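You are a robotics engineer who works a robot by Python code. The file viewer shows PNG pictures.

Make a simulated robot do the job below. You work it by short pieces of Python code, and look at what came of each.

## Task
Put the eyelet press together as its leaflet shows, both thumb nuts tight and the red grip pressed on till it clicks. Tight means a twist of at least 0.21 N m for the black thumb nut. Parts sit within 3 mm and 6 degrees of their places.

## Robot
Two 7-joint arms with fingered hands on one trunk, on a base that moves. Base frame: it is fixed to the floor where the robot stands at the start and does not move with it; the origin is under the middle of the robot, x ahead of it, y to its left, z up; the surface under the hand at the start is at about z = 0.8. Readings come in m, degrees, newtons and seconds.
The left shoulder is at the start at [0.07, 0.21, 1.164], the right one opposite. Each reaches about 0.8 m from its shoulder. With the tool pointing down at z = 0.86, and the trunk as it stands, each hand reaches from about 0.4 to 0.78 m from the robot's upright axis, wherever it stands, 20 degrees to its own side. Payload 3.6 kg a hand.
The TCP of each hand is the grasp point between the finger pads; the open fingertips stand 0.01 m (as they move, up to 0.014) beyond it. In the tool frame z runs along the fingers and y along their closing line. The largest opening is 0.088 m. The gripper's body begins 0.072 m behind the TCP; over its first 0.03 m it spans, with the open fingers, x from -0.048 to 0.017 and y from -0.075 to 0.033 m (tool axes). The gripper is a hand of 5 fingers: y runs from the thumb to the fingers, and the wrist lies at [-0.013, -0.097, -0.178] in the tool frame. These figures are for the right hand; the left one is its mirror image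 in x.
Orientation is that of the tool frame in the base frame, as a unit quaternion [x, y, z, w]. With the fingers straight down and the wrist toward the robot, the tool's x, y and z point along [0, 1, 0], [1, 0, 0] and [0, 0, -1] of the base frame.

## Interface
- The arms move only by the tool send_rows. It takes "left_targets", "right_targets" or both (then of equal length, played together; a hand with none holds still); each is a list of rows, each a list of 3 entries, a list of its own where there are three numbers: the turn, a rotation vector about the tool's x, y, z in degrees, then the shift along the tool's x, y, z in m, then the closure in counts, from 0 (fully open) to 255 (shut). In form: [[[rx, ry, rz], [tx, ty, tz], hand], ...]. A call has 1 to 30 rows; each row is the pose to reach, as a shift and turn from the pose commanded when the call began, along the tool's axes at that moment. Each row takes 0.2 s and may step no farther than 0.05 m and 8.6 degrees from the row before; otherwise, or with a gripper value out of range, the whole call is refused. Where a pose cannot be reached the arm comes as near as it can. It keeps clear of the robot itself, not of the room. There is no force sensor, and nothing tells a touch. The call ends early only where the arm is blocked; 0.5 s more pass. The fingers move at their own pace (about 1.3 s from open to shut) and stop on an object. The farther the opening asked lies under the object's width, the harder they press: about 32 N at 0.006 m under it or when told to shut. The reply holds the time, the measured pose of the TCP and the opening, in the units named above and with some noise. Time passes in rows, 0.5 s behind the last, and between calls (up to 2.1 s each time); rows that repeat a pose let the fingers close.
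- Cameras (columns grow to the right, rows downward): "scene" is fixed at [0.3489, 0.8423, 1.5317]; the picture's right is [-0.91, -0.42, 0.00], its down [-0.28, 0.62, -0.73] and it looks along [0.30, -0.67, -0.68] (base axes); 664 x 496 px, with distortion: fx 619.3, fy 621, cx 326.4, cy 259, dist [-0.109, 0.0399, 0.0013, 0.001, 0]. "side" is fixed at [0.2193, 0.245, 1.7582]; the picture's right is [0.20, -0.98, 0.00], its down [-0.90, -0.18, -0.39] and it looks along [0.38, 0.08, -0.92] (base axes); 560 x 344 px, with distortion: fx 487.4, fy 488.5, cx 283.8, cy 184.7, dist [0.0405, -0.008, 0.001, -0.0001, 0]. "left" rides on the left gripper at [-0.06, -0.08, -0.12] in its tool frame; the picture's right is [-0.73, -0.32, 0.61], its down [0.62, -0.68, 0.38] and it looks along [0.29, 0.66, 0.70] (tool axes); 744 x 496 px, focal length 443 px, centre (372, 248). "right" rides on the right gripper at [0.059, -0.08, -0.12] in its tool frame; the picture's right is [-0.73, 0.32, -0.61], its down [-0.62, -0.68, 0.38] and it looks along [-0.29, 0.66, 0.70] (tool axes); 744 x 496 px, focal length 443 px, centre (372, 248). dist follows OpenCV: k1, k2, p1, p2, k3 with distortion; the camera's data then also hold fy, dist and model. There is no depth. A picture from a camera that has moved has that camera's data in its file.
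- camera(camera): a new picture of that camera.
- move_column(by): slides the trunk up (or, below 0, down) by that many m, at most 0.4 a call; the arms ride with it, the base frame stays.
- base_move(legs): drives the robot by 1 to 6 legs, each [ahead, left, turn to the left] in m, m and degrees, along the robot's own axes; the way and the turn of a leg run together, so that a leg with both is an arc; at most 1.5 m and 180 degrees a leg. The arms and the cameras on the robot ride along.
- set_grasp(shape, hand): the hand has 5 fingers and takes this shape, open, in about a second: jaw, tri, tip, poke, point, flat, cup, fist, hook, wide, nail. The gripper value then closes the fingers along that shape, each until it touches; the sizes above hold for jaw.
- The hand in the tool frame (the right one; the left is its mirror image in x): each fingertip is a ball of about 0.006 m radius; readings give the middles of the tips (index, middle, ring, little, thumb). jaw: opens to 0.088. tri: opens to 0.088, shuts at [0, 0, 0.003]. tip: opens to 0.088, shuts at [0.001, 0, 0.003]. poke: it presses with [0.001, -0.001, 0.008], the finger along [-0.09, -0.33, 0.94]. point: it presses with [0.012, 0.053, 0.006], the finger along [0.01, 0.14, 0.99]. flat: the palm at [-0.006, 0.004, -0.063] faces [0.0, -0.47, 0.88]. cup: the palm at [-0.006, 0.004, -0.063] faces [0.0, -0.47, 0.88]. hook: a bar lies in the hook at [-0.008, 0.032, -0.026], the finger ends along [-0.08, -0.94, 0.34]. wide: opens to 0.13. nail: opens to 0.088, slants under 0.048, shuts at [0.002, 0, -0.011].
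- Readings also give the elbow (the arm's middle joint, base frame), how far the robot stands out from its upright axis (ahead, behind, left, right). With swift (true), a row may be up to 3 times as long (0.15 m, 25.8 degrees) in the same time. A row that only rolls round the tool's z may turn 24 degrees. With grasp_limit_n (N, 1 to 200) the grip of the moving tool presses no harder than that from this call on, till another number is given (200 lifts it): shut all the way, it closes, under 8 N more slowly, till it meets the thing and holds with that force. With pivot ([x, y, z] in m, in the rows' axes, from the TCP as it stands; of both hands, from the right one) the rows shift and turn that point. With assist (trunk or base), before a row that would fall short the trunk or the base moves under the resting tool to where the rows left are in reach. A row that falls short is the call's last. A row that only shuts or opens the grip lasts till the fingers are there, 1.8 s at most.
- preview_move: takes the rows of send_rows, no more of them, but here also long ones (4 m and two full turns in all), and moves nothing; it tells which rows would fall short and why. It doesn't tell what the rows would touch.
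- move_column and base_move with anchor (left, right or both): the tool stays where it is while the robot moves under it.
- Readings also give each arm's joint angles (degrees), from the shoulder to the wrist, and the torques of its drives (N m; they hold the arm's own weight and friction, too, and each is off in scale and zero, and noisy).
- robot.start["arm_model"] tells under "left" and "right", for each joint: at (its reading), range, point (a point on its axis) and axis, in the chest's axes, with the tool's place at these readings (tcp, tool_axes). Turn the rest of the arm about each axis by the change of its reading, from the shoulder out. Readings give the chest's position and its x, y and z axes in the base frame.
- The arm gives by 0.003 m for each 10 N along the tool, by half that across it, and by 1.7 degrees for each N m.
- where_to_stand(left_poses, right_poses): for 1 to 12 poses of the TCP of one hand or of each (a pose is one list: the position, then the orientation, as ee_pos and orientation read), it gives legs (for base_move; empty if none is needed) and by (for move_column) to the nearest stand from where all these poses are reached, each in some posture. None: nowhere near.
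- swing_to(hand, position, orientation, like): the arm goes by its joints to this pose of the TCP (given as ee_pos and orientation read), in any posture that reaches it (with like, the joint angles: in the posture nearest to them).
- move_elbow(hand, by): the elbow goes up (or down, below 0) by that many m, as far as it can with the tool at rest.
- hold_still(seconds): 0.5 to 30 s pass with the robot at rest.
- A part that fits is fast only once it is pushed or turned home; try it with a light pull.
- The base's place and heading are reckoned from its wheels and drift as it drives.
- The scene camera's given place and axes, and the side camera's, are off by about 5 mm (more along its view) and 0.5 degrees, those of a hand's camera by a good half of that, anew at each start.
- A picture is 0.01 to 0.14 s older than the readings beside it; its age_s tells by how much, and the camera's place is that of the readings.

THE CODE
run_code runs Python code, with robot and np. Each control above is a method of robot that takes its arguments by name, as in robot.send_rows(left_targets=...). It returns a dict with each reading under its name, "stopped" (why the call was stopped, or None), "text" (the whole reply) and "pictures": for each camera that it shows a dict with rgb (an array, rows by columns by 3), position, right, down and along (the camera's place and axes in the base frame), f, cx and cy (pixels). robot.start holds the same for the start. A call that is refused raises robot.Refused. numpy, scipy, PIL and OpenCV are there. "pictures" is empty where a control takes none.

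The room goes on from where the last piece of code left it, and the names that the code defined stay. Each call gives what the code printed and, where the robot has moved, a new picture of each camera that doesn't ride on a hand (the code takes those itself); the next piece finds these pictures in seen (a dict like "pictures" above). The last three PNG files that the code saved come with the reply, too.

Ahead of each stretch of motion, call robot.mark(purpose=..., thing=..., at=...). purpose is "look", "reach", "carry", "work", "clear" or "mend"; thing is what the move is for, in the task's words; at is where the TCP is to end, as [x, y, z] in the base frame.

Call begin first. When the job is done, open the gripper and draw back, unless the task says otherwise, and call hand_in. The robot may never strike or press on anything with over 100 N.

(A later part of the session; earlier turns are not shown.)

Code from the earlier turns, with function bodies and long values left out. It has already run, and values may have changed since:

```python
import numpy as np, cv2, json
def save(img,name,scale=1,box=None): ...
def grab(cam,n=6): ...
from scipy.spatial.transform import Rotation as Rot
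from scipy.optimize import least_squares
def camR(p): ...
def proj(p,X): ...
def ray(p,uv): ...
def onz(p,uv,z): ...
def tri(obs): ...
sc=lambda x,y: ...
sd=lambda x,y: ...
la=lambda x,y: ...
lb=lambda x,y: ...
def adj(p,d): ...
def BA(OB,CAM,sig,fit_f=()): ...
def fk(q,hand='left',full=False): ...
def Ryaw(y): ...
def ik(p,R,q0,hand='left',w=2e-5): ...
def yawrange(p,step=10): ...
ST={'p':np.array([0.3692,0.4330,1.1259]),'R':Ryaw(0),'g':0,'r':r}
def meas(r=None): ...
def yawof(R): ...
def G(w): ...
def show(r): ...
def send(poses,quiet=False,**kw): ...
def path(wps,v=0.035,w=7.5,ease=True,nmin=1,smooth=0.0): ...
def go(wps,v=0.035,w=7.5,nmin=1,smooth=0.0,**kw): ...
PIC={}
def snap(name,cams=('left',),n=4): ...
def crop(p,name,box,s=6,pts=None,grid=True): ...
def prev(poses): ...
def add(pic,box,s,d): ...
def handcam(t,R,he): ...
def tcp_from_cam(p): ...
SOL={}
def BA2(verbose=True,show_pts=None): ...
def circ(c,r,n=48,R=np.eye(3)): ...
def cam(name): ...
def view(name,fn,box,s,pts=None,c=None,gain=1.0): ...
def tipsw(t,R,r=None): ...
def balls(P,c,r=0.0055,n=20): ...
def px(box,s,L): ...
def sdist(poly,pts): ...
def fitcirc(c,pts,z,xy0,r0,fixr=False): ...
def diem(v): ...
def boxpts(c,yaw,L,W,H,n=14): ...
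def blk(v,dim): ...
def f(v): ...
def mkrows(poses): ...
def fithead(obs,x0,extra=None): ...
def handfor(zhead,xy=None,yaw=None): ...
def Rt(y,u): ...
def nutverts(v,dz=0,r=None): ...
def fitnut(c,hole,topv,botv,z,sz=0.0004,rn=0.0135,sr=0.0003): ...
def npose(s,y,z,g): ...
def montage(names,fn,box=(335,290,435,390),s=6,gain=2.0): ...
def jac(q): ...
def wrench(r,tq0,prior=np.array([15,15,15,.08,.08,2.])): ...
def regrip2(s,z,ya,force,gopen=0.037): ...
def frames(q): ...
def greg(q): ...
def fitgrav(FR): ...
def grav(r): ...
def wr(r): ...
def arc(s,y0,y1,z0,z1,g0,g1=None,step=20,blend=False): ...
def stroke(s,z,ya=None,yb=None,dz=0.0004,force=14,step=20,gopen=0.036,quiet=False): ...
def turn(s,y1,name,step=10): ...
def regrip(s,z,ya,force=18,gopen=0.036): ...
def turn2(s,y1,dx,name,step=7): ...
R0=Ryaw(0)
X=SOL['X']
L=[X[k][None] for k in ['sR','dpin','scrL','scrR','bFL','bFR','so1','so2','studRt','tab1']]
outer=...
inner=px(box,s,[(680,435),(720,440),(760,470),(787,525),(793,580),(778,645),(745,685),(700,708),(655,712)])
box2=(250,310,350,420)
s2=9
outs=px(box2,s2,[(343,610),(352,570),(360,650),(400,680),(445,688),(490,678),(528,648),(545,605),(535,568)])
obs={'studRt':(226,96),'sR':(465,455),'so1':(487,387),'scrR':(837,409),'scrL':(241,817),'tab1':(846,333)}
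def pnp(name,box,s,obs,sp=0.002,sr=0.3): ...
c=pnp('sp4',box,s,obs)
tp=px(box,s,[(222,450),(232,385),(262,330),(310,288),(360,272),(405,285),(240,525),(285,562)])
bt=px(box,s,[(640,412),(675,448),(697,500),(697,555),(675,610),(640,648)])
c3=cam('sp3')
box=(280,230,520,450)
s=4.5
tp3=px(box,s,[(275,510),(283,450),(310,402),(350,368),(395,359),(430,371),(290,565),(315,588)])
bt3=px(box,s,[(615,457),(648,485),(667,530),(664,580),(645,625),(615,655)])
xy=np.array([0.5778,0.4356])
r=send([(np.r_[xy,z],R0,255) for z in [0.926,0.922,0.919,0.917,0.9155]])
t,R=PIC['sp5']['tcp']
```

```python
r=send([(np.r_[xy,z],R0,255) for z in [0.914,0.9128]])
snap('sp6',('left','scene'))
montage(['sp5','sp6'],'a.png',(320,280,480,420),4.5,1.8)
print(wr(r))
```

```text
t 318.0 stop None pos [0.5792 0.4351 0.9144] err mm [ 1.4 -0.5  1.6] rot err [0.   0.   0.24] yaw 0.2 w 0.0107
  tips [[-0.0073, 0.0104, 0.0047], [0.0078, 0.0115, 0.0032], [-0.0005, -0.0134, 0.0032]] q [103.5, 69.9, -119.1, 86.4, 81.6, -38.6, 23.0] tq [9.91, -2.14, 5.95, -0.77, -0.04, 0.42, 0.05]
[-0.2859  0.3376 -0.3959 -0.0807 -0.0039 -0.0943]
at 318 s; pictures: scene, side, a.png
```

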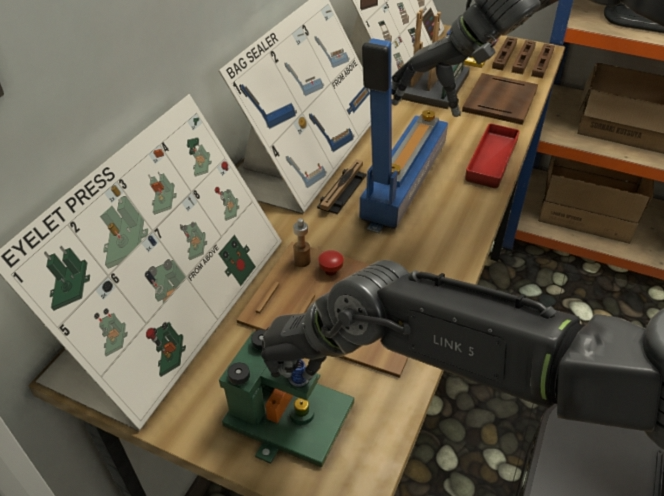

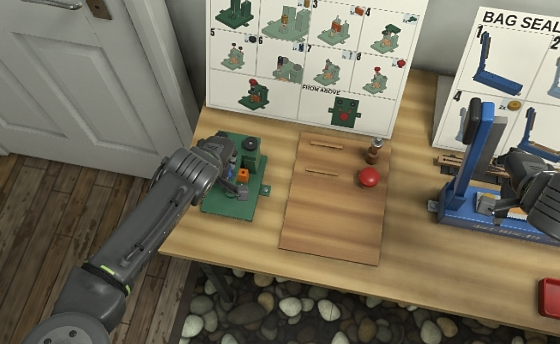

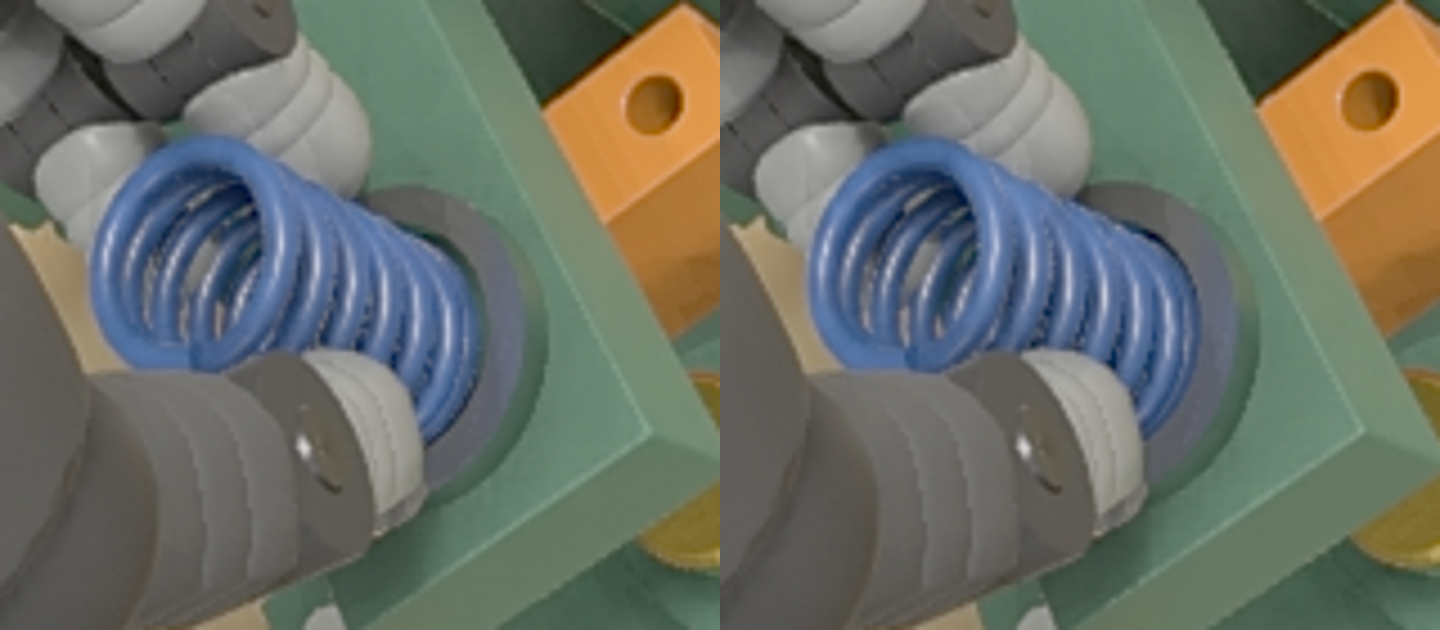

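```python
P=np.array([0.712,0.1598]); Rp=Ryaw(-22)
prev([(np.r_[xy,0.95],R0),(np.r_[P,0.93],Rp),(np.r_[P,0.886],Rp),(np.r_[P,0.94],Rp),(np.array([0.66,0.28,1.02]),Ryaw(-10)),(np.r_[xy,1.02],R0),(np.r_[xy,0.93],R0)])
robot.mark(purpose='clear',thing='blue spring',at=[0.578,0.4356,0.95])
g=G(0.034)
r=send([(ST['p'],R0,g)],grasp_limit_n=7)
snap('sp7',('left','scene'))
montage(['sp6','sp7'],'a.png',(320,280,480,420),4.5,1.8)
```

```text
every row is in reach
left fingertips at the last pose, as now bent (base frame): [[0.588, 0.429, 0.926], [0.589, 0.444, 0.927], [0.574, 0.457, 0.985], [0.573, 0.467, 0.989], [0.565, 0.436, 0.927]]
t 319.9 stop None pos [0.579  0.4355 0.914 ] err mm [ 1.2 -0.1  1.2] rot err [0.   0.   0.24] yaw 0.2 w 0.0332
  tips [[-0.0069, 0.0238, 0.0038], [0.0075, 0.024, 0.0029], [0.0017, -0.0242, 0.0039]] q [103.5, 69.9, -119.1, 86.4, 81.6, -38.6, 23.0] tq [10.6, -2.7, 6.09, -0.52, -0.1, 0.44, 0.09]
at 320 s; pictures: scene, side, a.png
```

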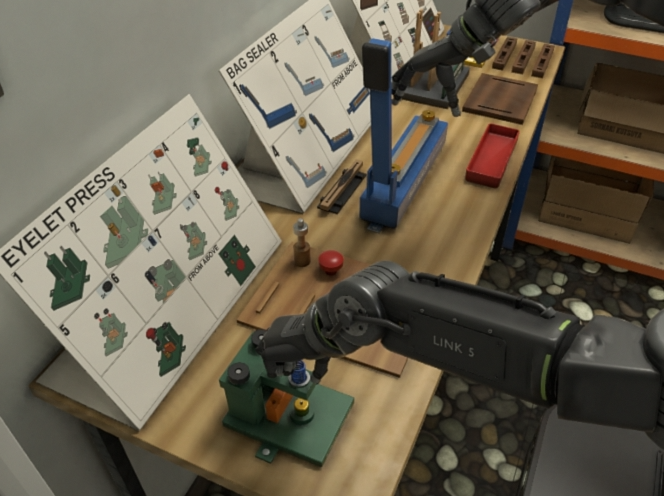

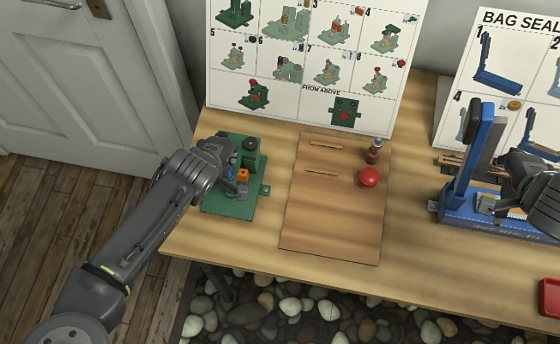

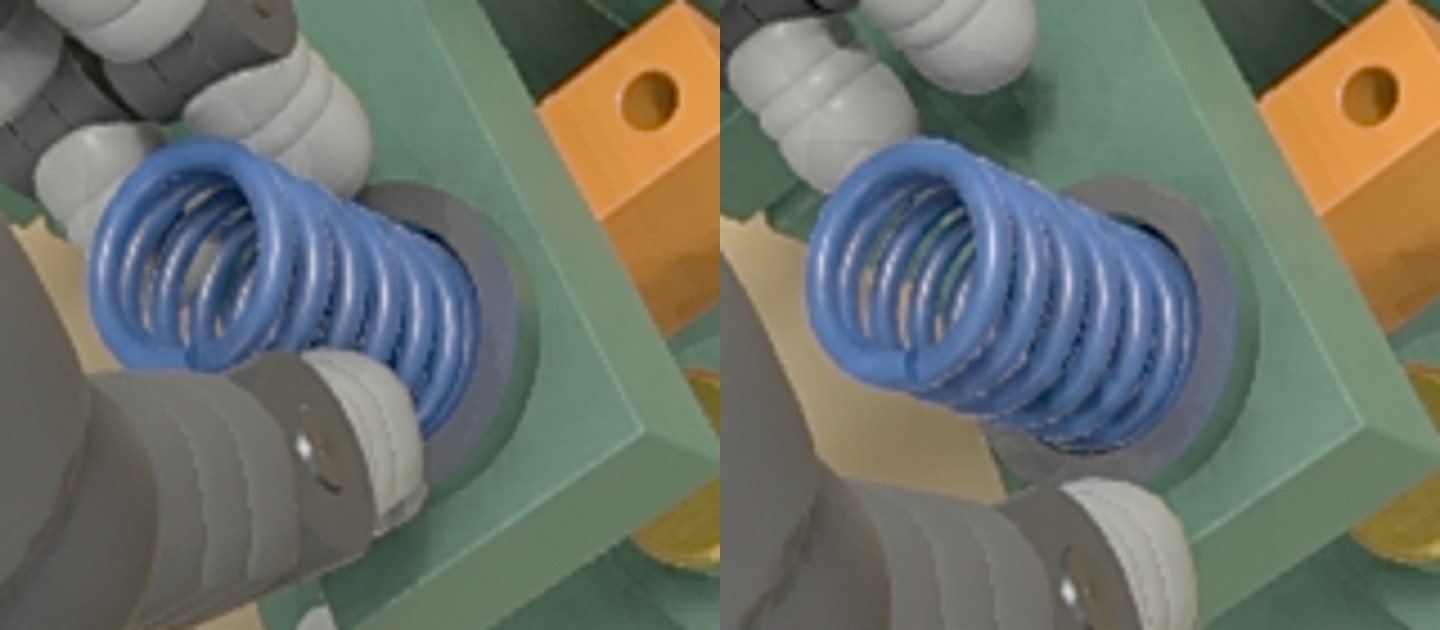

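```python
robot.mark(purpose='reach',thing='plunger',at=[0.712,0.160,0.886])
hov=np.r_[P+[0.0003,-0.0003],0.914]
r=go([(np.r_[xy,0.957],R0,g,0.018),(np.array([0.62,0.33,0.965]),Ryaw(-8),G(0.04),0.04),(np.r_[P,0.945],Rp,G(0.042),0.038),(hov,Rp,G(0.042),0.018)],smooth=0.8)
snap('pl1',('left','scene','side'))
plp=lambda P:[circ([*P,0.9004],0.005,16),circ([*P,0.888],0.0118,30),circ([*P,0.878],0.0118,30),circ([*P,0.84],0.006,16)]
view('pl1','a.png',(300,250,540,470),4.5,plp(P),gain=1.5)
view('pl1s','b.png',(220,320,360,440),7,[circ([0.5778,0.4352,0.9233],0.009,24)],gain=1.3)
print(wr(r))
```

```text
t 324.0 stop None pos [0.7119 0.1591 0.9143] err mm [-0.4 -0.4  0.3] rot err [ 0.1   0.06 -0.02] yaw -22.0 w 0.0407
  tips [[-0.0068, 0.0267, 0.0043], [0.0071, 0.0263, 0.0035], [0.0004, -0.0273, 0.0032]] q [90.6, 25.2, -106.4, 54.7, 94.0, -40.3, 9.4] tq [17.33, 0.24, 4.71, -0.68, -0.1, 0.52, 0.13]
[-0.0079 -0.0205  0.1023  0.0174 -0.0262  0.0309]
at 324 s; pictures: scene, side, a.png, b.png
```

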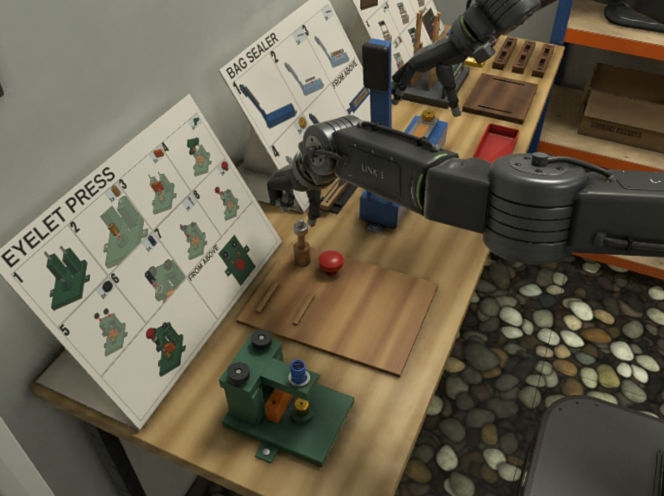

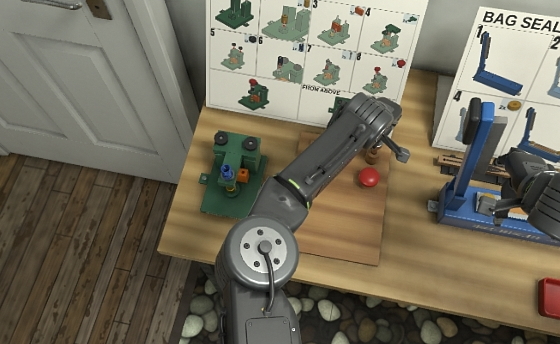

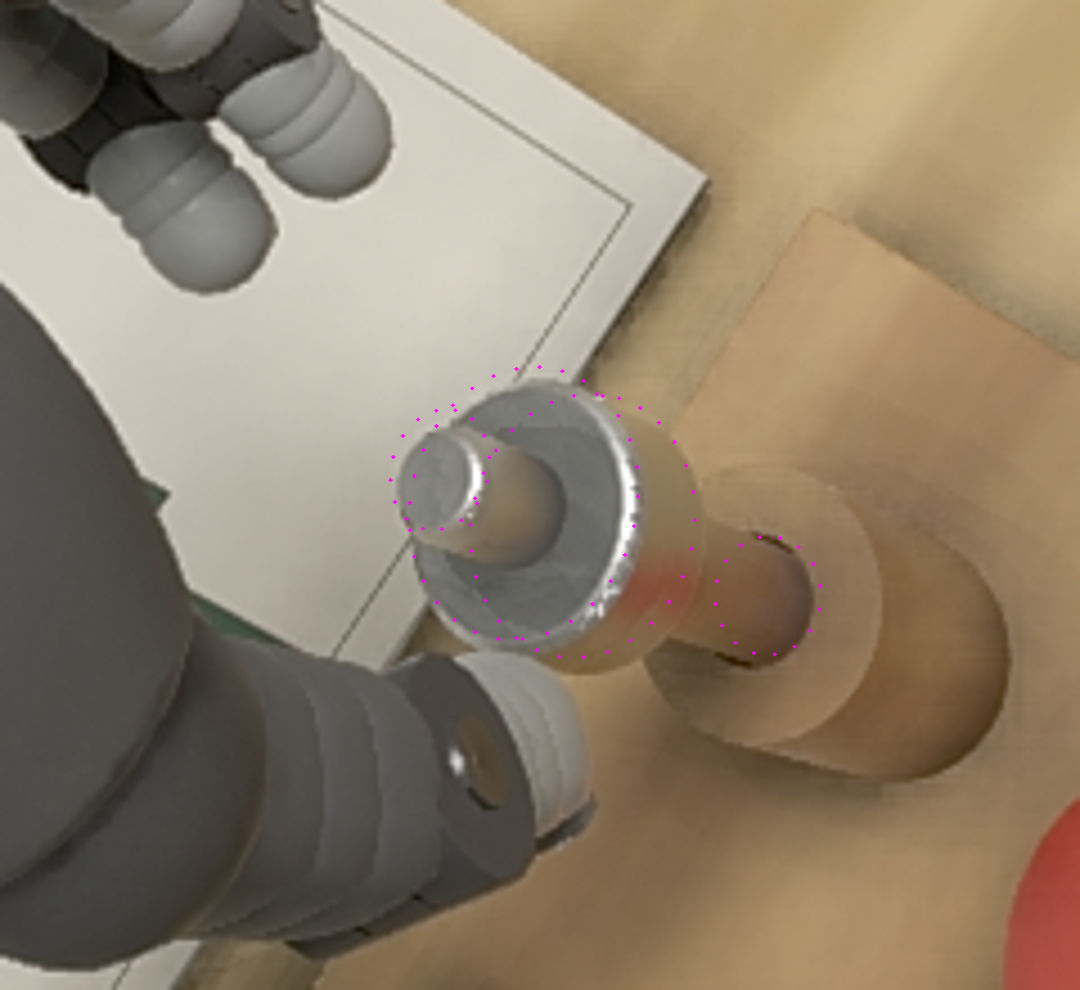

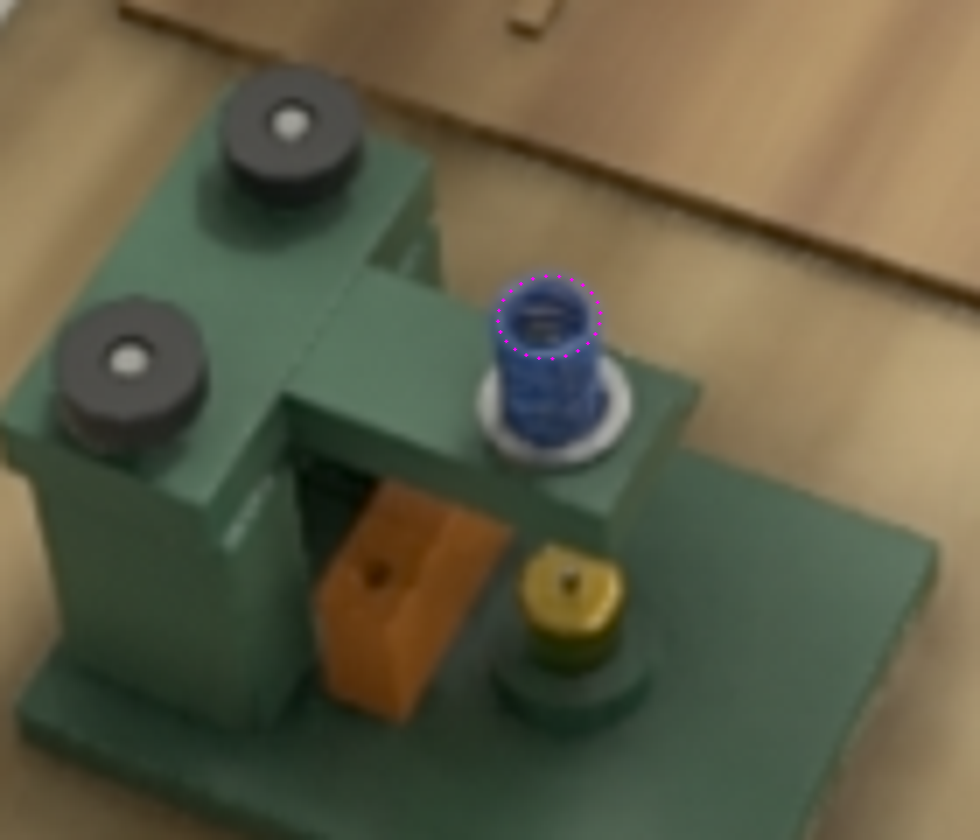

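```python
box=(300,250,540,470); s=4.5
ct1=px(box,s,[(460,420),(495,392),(540,378),(580,387),(615,420),(637,480),(636,545),(610,608),(570,642),(520,652),(470,642),(432,605),(414,555)])
cb1=px(box,s,[(650,412),(685,455),(703,515),(697,580),(668,635),(625,667),(580,675)])
st1=px(box,s,[(397,490),(408,450),(440,427),(468,437),(484,470),(478,510),(455,535),(415,530)])
sb1=px(box,s,[(545,462),(563,490),(564,525),(545,555),(515,568)])
ho1=px(box,s,[(752,532),(785,540),(810,570),(815,610),(795,650),(760,668),(720,660)])
bx=(0,0,744,496)
ctX=px(bx,2,[(861,345),(872,380),(905,400),(950,402),(1000,378),(1030,335),(1033,285),(1010,250),(975,240)])
cbX=px(bx,2,[(915,425),(950,440),(1000,432),(1040,400),(1062,355),(1060,315)])
stX=px(bx,2,[(860,275),(870,245),(900,230),(925,238),(935,262),(922,290),(892,303),(868,298)])
c1=cam('pl1'); cX=cam('X')
def fit2(obs,z0,r0,xy0):
    f=lambda v: np.concatenate([sdist(proj(c,circ(v[:3],v[3],120)),p) for c,p in obs])
    so=least_squares(f,[*xy0,z0,r0],x_scale=0.001); return np.round(so.x,4),np.round(np.abs(so.fun).max(),2)
print('collar top',fit2([(c1,ct1),(cX,ctX)],0.888,0.0118,P))
print('collar bot',fit2([(c1,cb1),(cX,cbX)],0.878,0.0118,P))
print('stub top',fit2([(c1,st1),(cX,stX)],0.90,0.005,P))
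for z in [0.887,0.888,0.889]: print(z,fitcirc(c1,ct1,z,P,0.012),fitcirc(c1,sb1,z,P,0.005,True))
for z in [0.877,0.878,0.879]: print(z,fitcirc(c1,cb1,z,P,0.012,True))
for z in [0.899,0.900,0.901]: print(z,fitcirc(c1,st1,z,P,0.005))
for z in [0.838,0.84,0.842]: print(z,fitcirc(c1,ho1,z,P,0.0065))
```

```text
collar top (array([0.711 , 0.16  , 0.8878, 0.0118]), np.float64(3.16))
collar bot (array([0.7081, 0.1592, 0.8817, 0.0115]), np.float64(1.18))
stub top (array([0.7117, 0.1602, 0.8997, 0.0049]), np.float64(3.16))
0.887 (array([0.7115, 0.1607, 0.0118]), np.float64(0.8)) (array([0.7123, 0.1609, 0.005 ]), np.float64(0.24))
0.888 (array([0.7109, 0.1605, 0.0118]), np.float64(0.8)) (array([0.7117, 0.1607, 0.005 ]), np.float64(0.27))
0.889 (array([0.7102, 0.1603, 0.0117]), np.float64(0.8)) (array([0.7111, 0.1605, 0.005 ]), np.float64(0.3))
0.877 (array([0.7111, 0.1603, 0.012 ]), np.float64(1.32))
0.878 (array([0.7106, 0.1602, 0.012 ]), np.float64(1.18))
0.879 (array([0.71 , 0.16 , 0.012]), np.float64(1.04))
0.899 (array([0.7122, 0.1609, 0.0046]), np.float64(0.45))
0.9 (array([0.7114, 0.1607, 0.0045]), np.float64(0.45))
0.901 (array([0.7107, 0.1604, 0.0045]), np.float64(0.45))
0.838 (array([0.7141, 0.1615, 0.0071]), np.float64(0.26))
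0.84 (array([0.7131, 0.1611, 0.007 ]), np.float64(0.26))
0.842 (array([0.7121, 0.1608, 0.007 ]), np.float64(0.26))
at 324 s; pictures: none, as the robot has not moved
```

```python
gp=np.array([0.7114,0.1606,0.8862])
rows=path([(gp,Rp,G(0.034))],v=0.011)+[(gp,Rp,G(0.034))]
r=send(rows,grasp_limit_n=13)
snap('pl2')
P=np.array([0.711,0.1604])
view('pl2','a.png',(280,230,520,450),4.5,plp(P),gain=1.5)
print(wr(r))
```

```text
t 325.3 stop None pos [0.7102 0.1623 0.8859] err mm [-1.2  1.7 -0.3] rot err [ 0.1   0.06 -0.02] yaw -22.0 w 0.0348
  tips [[-0.007, 0.0233, 0.0031], [0.0073, 0.0233, 0.0027], [0.0005, -0.0235, 0.0022]] q [87.5, 25.2, -106.4, 54.0, 92.6, -37.8, 9.4] tq [16.36, 0.48, 4.79, -0.6, -0.1, 0.54, 0.11]
[ 0.4658 -0.1602 -0.5654 -0.0034 -0.0209 -0.0038]
at 325 s; pictures: scene, side, a.png
```

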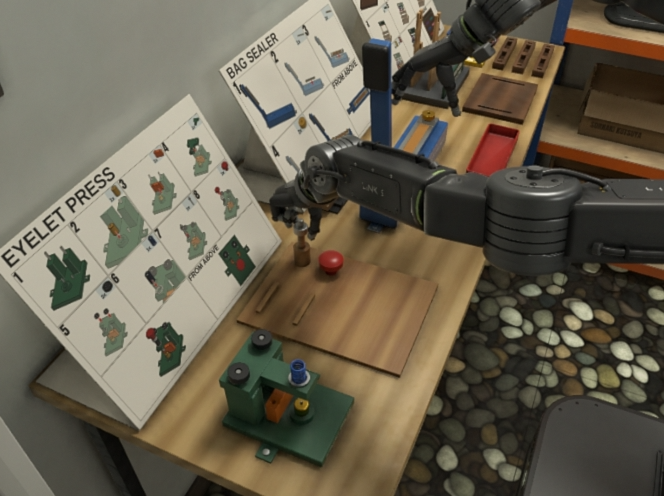

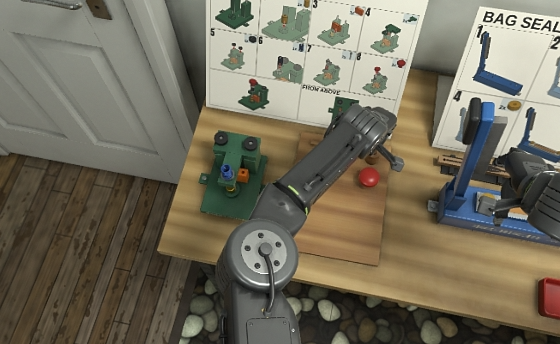

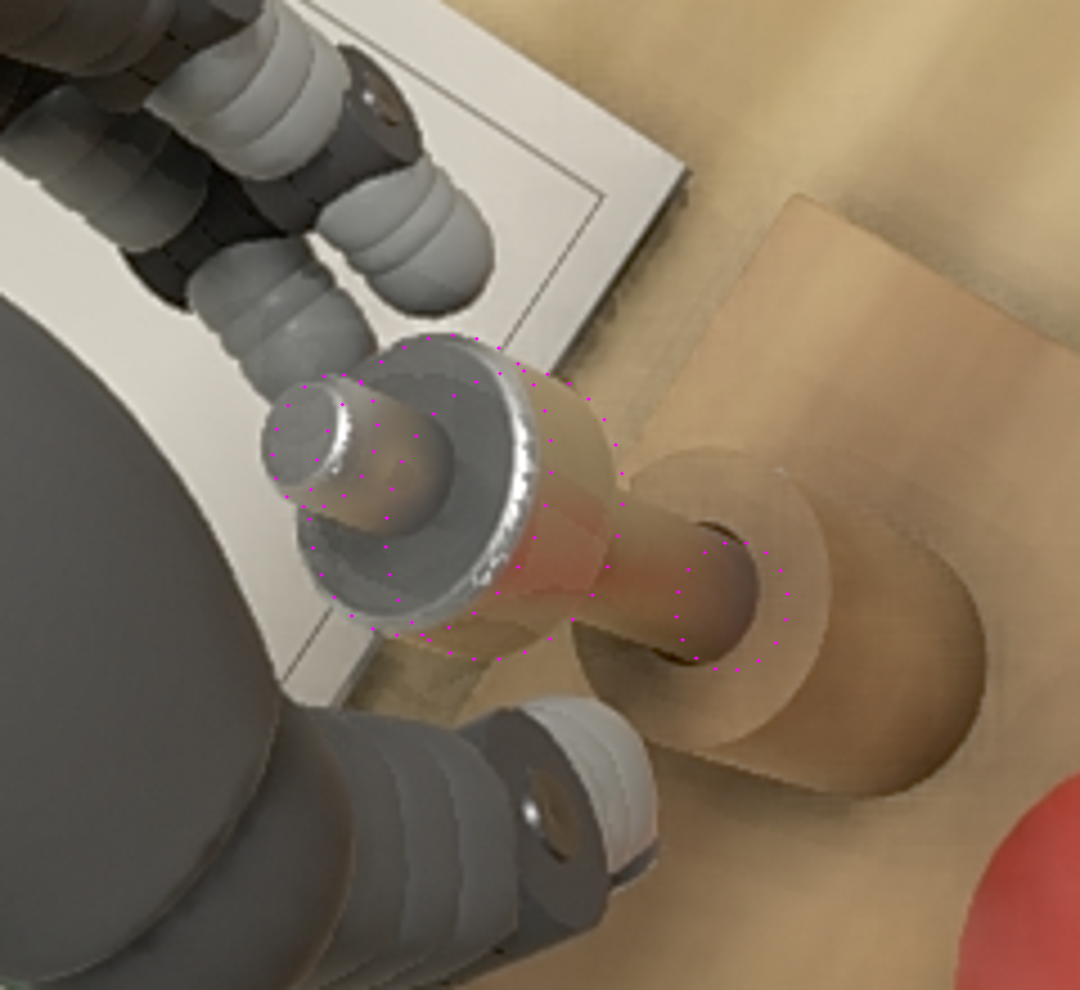

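```python
gp=np.array([0.7120,0.1590,0.8865])
r=send([(gp,Rp,G(0.030)),(gp,Rp,255)],grasp_limit_n=13)
snap('pl3')
view('pl3','a.png',(280,230,520,450),4.5,plp(P),gain=1.5)
print(wr(r))
```

```text
t 326.9 stop None pos [0.7108 0.16   0.885 ] err mm [-1.2  1.  -1.5] rot err [ 0.1   0.06 -0.02] yaw -22.0 w 0.018
  tips [[-0.0073, 0.0135, 0.0036], [0.0069, 0.0144, 0.0029], [0.0004, -0.0161, 0.0021]] q [87.5, 24.7, -106.2, 53.4, 92.7, -38.0, 9.2] tq [17.34, 0.49, 4.97, -0.68, -0.02, 0.53, 0.11]
[-0.489   0.1256  0.9944 -0.0211 -0.0112 -0.0173]
at 327 s; pictures: scene, side, a.png
```

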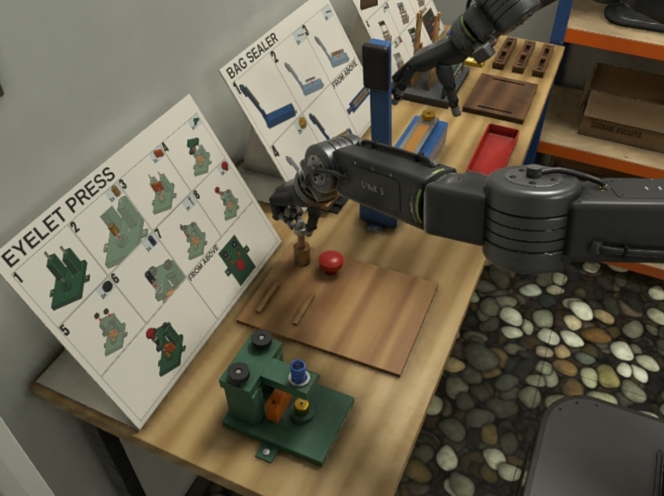

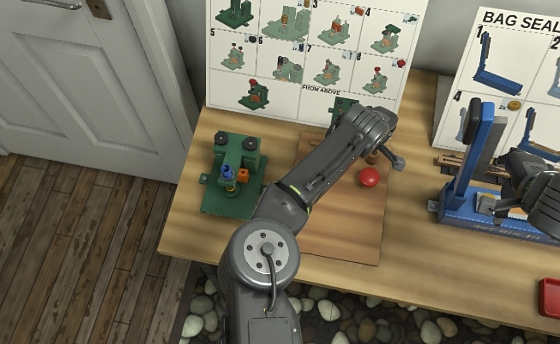

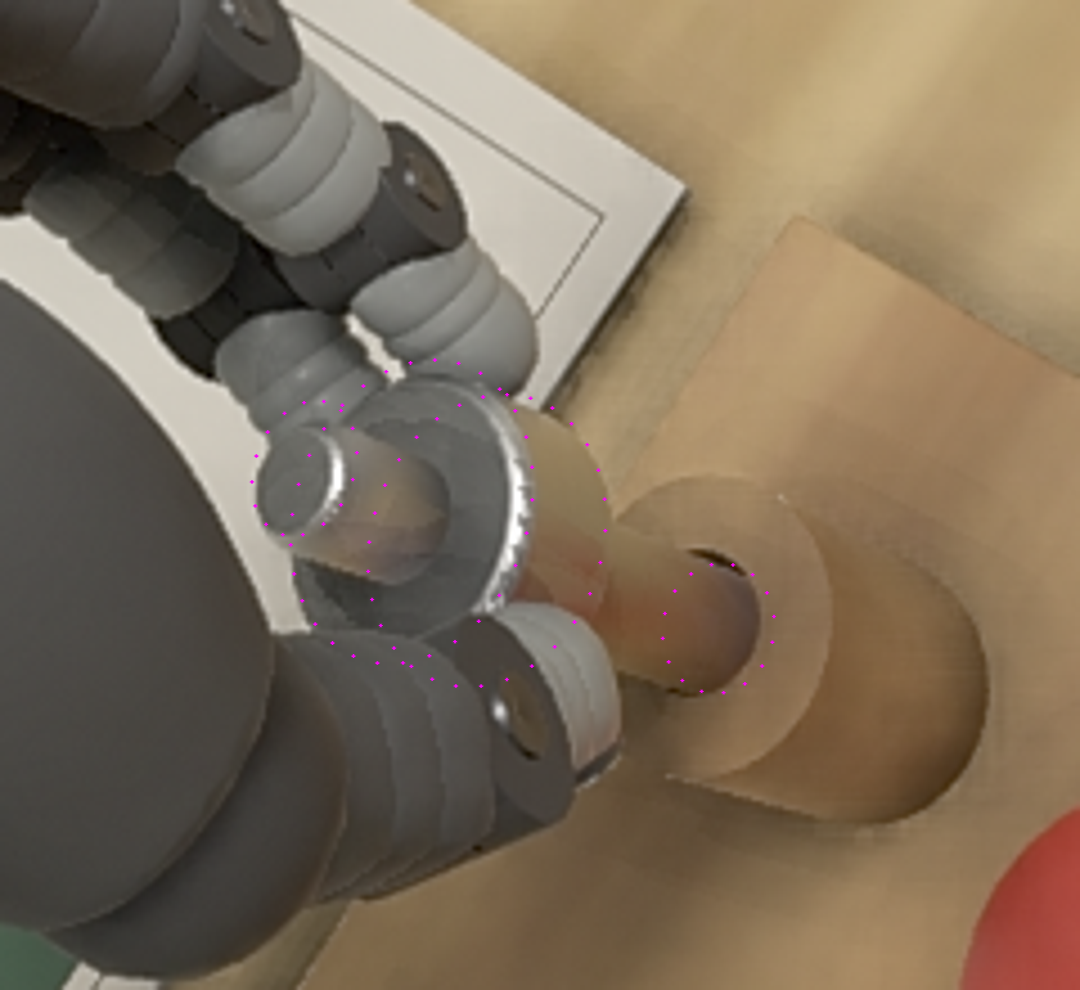

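```python
robot.mark(purpose='carry',thing='plunger',at=[0.578,0.435,0.932])
up=np.array([0.7135,0.1595,0.938])
r=go([(np.array([0.7130,0.1594,0.90]),Rp,255,0.006),(up,Rp,255,0.011)])
snap('pl4',('left','scene'))
view('pl4','a.png',(280,230,560,470),4,None,gain=1.5)
view('pl4s','b.png',(260,170,360,290),8,None,gain=1.3)
print(wr(r))
```

```text
t 328.9 stop None pos [0.713  0.1598 0.938 ] err mm [-0.5  0.3  0. ] rot err [ 0.1   0.06 -0.02] yaw -22.0 w 0.0171
  tips [[-0.0072, 0.0123, 0.0025], [0.0087, 0.0147, 0.0024], [0.0004, -0.0161, 0.0021]] q [93.9, 26.2, -107.3, 56.5, 95.5, -42.3, 9.7] tq [17.85, 0.25, 5.54, -0.82, -0.02, 0.47, 0.09]
[-1.5981  0.323   2.3615  0.0003 -0.0167 -0.0388]
at 329 s; pictures: scene, side, a.png, b.png
```

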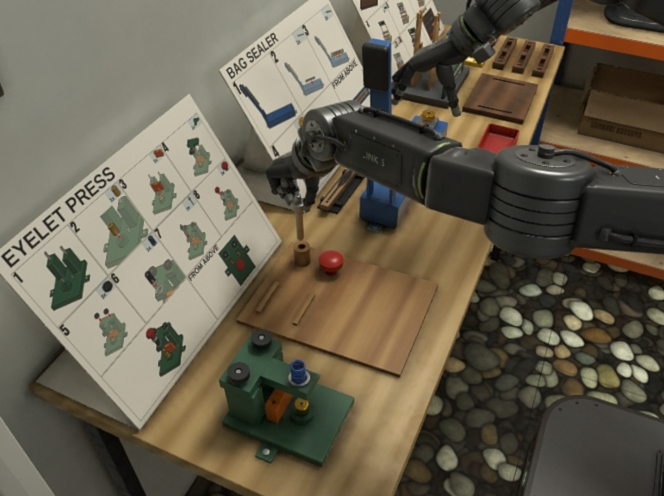

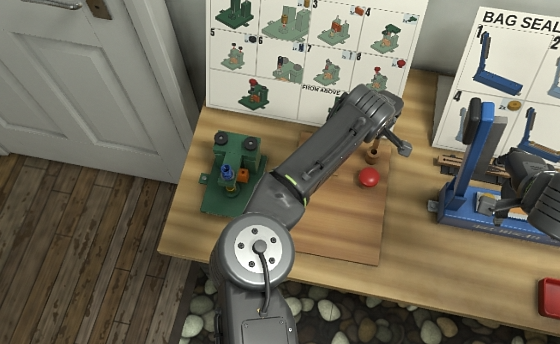

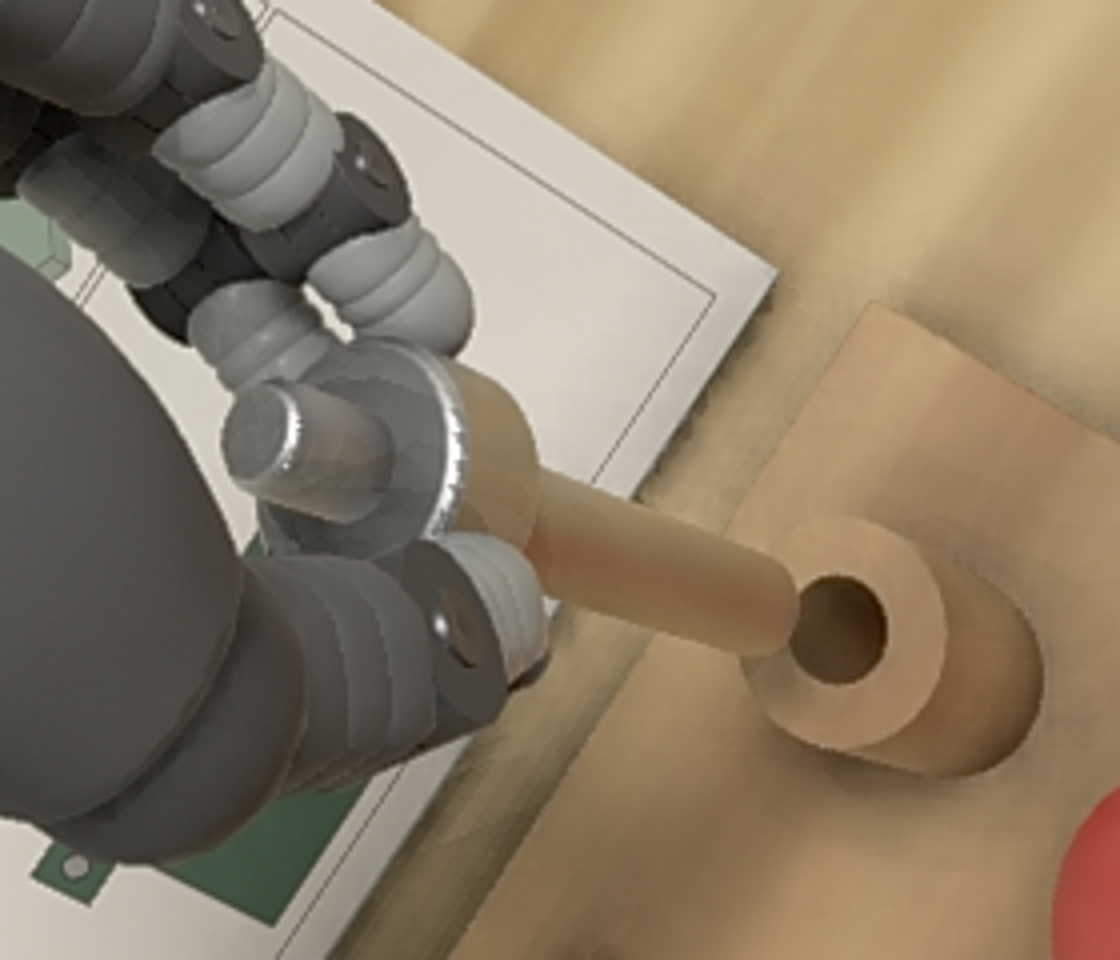

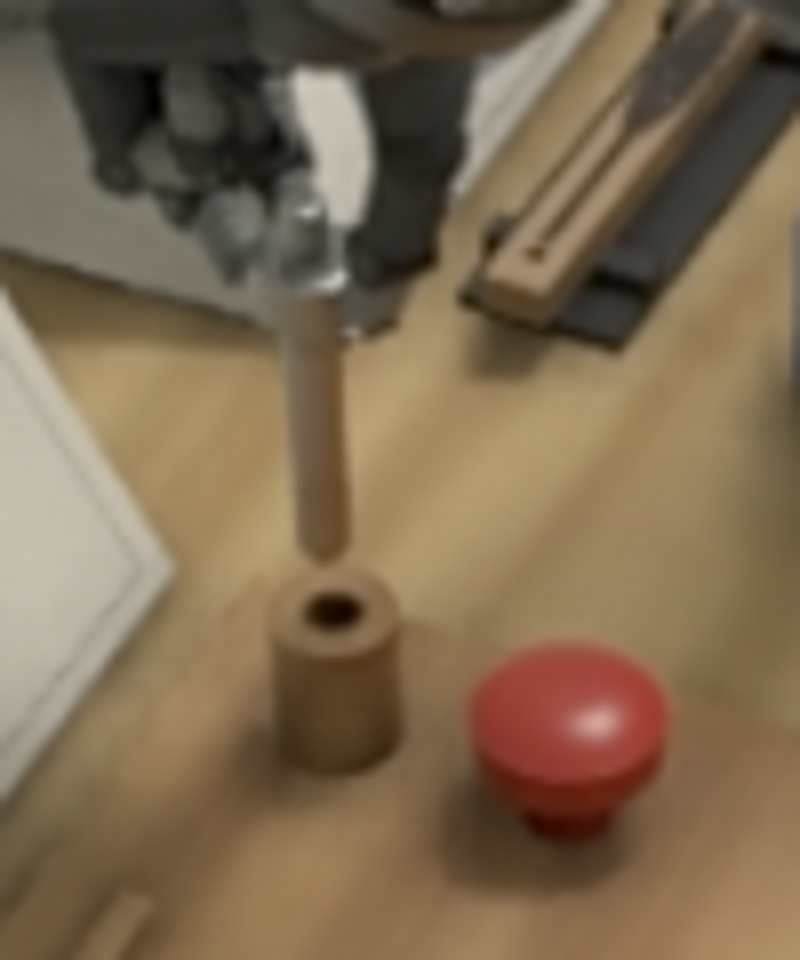

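```python
box=(280,230,560,470); s=4
ct=px(box,s,[(300,376),(335,348),(380,337),(420,345),(452,380),(467,435),(462,490),(442,535),(262,520),(266,545)])
stp=px(box,s,[(221,440),(232,402),(262,380),(290,388),(302,420),(295,460),(270,490),(240,485)])
e1=px(box,s,[(545,464),(600,486),(660,510),(720,534),(760,550)])
e2=px(box,s,[(560,598),(620,617),(680,637),(730,652)])
tipc=px(box,s,[(790,570),(799,600),(793,632),(775,652)])
sbox=(260,170,360,290); 
se1=px(sbox,8,[(288,380),(293,460),(297,535)]); se2=px(sbox,8,[(345,380),(349,460),(351,530)]); stip=px(sbox,8,[(326,565)])
def axR(d):
    d=d/np.linalg.norm(d); a=np.cross([0,0,1],d); 
    x=np.cross(d,[0,1,0]); x/=np.linalg.norm(x); return np.stack([x,np.cross(d,x),d],1)
def raydist(c,uv,A,d):
    out=[]
    for q in uv:
        rd=ray(c,q); n=np.cross(rd,d); n/=np.linalg.norm(n); out.append(abs((c['position']-A)@n))
    return np.array(out)
def fitpl(c,ct,stp,edges,tipc,cs=None,sedges=None,zc=-0.003,rs=0.006,verbose=True):
    t,R=c['tcp']
    def mk(v):
        A=t+R@v[:3]; d=R@np.array([v[3],v[4],1.]); d/=np.linalg.norm(d); return A,d
    def f(v):
        A,d=mk(v); Q=axR(d)
        o=[sdist(proj(c,circ(A,0.0118,120,Q)),ct),sdist(proj(c,circ(A-d*v[6],0.0046,120,Q)),stp),(raydist(c,edges,A,d)-v[7])*443/0.19,
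           sdist(proj(c,circ(A+d*v[5],0.0055,120,Q)),tipc),[(v[2]-zc)/0.0005,(v[5]-0.080)/0.001,(v[6]-0.012)/0.0005,(v[7]-rs)/0.0002]]
        if cs is not None: o.append((raydist(cs,sedges,A,d)-v[7])*620/0.95*1.5)
        return np.concatenate(o)
    so=least_squares(f,[0,0,zc,0,0,0.08,0.012,rs],x_scale=0.001); v=so.x
    sd=np.sqrt(np.diag(np.linalg.inv(so.jac.T@so.jac)))
    if verbose: print('A mm',np.round(v[:3]*1000,2),'tilt deg',np.round(np.degrees(v[3:5]),2),'+-',np.round(np.degrees(sd[3:5]),2),'L',np.round(v[5:]*1000,2),'tipT',np.round((v[:3]+v[5]*np.array([v[3],v[4],1]))*1000,2),'max res',np.round(np.abs(so.fun).max(),2))
    return v
v=fitpl(cam('pl4'),ct,stp,np.vstack([e1,e2]),tipc)
v=fitpl(cam('pl4'),ct,stp,np.vstack([e1,e2]),tipc,cam('pl4s'),np.vstack([se1,se2]))
t,R=PIC['pl4']['tcp']
def plpts(t,R,v):
    A=t+R@v[:3]; d=R@np.array([v[3],v[4],1.]); d/=np.linalg.norm(d); Q=axR(d)
    return [circ(A,0.0118,30,Q),circ(A+d*0.01,0.0118,30,Q),circ(A-d*v[6],0.0046,16,Q),circ(A+d*v[5],0.0055,16,Q),circ(A+d*0.045,0.006,16,Q)]
view('pl4','a.png',(280,230,560,470),4,plpts(t,R,v),gain=1.5)
view('pl4s','b.png',(260,170,360,290),8,plpts(t,R,v),gain=1.3)
```

```text
A mm [ 1.76 -0.55 -2.58] tilt deg [-0.27  1.46] +- [0.29 0.32] L [79.18 12.68  6.03] tipT [ 1.39  1.46 76.6 ] max res 1.69
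A mm [ 1.5  -0.88 -3.01] tilt deg [-0.56  1.16] +- [0.25 0.29] L [78.06 12.6   5.97] tipT [ 0.74  0.7  75.05] max res 1.94
at 329 s; pictures: a.png, b.png
```

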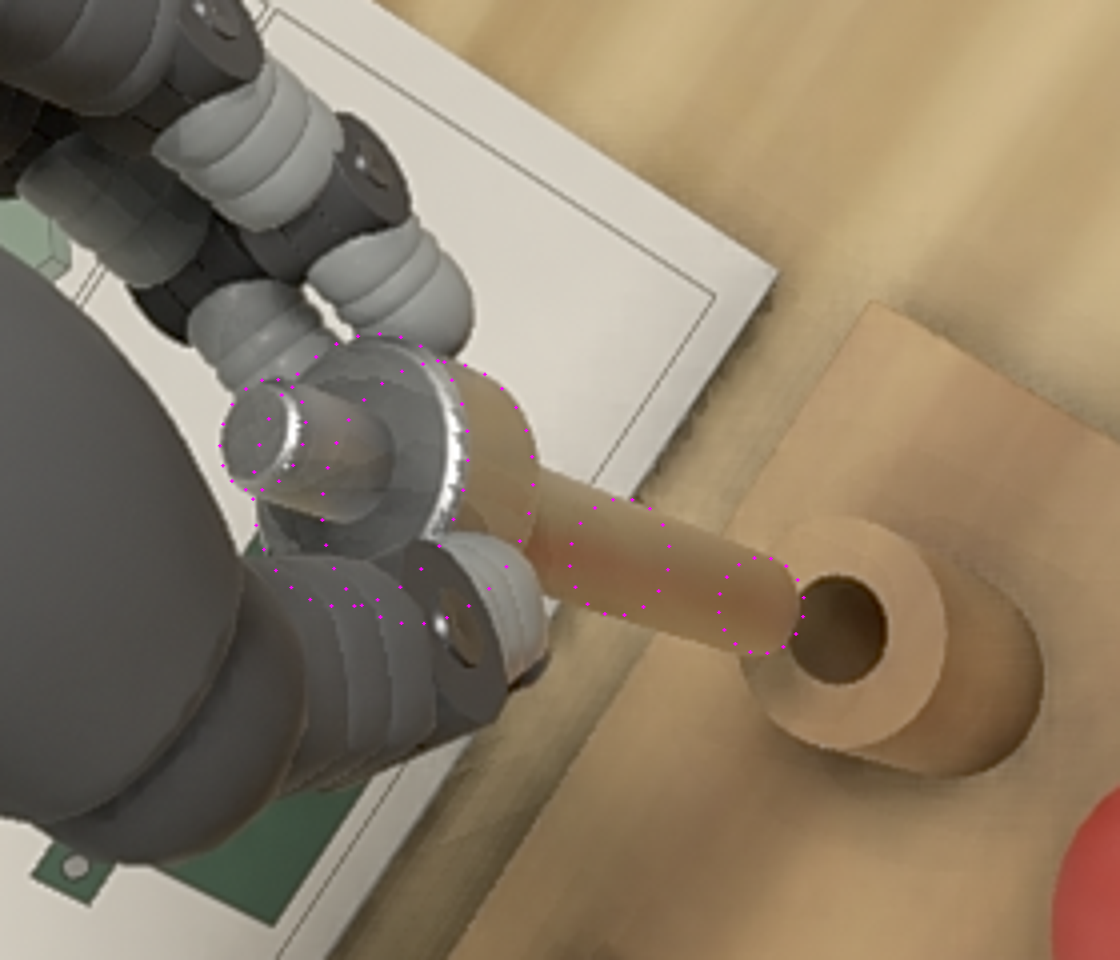

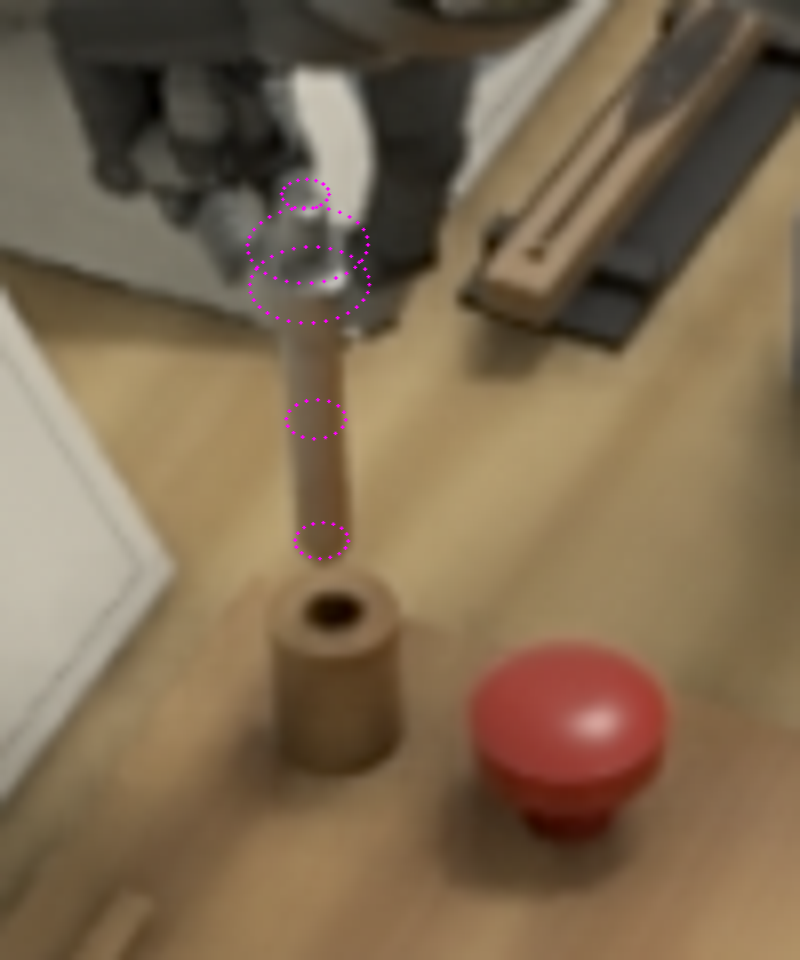

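```python
vp=v.copy()
dT=np.array([v[3],v[4],1.]); dT/=np.linalg.norm(dT)
def Rfix(yaw,dT):
    R=Ryaw(yaw); d=R@dT; a=np.cross(d,[0,0,-1]); return Rot.from_rotvec(a).as_matrix()@R
Rh=Rfix(0,dT); tipT=v[:3]+dT*0.080
ax=np.array([0.5780,0.4354])
hov=np.r_[ax,0.933]-Rh@tipT
print(hov)
prev([(np.array([0.66,0.28,1.015]),Rfix(-12,dT)),(hov+[0,0,0.015],Rh),(hov,Rh),(hov-[0,0,0.08],Rh)])
r=go([(np.array([0.705,0.18,0.975]),Rp,255,0.025),(np.array([0.64,0.32,1.025]),Rfix(-9,dT),255,0.033),(hov+[0,0,0.016],Rh,255,0.03),(hov,Rh,255,0.01)],smooth=0.9)
snap('pl5',('left','scene','side'))
t,R=PIC['pl5']['tcp']
spp=[circ([0.5780,0.4352,0.9233],0.009,24),circ([0.5778,0.4352,0.8985],0.0136,30)]
view('pl5','a.png',(310,280,570,460),4.5,plpts(t,R,vp)+spp,gain=1.5)
view('pl5s','b.png',(250,290,350,410),8,plpts(t,R,vp)+spp,gain=1.3)
print(wr(r))
```

```text
[0.5788 0.4339 1.01  ]
every row is in reach
left fingertips at the last pose, as now bent (base frame): [[0.591, 0.427, 0.927], [0.593, 0.442, 0.927], [0.576, 0.455, 0.985], [0.575, 0.465, 0.989], [0.563, 0.434, 0.928]]
t 332.8 stop None pos [0.5786 0.4345 1.0098] err mm [-0.2  0.6 -0.2] rot err [ 0.25 -0.02 -0.16] yaw -0.2 w 0.0169
  tips [[-0.0072, 0.0123, 0.0025], [0.0081, 0.015, 0.003], [0.0006, -0.0151, 0.0019]] q [111.2, 70.6, -111.6, 87.0, 85.4, -54.4, 18.5] tq [10.74, -4.69, 6.77, -0.34, -0.15, 0.51, 0.14]
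[-0.1041 -0.4629  1.0546  0.0486  0.0124  0.0437]
at 333 s; pictures: scene, side, a.png, b.png
```

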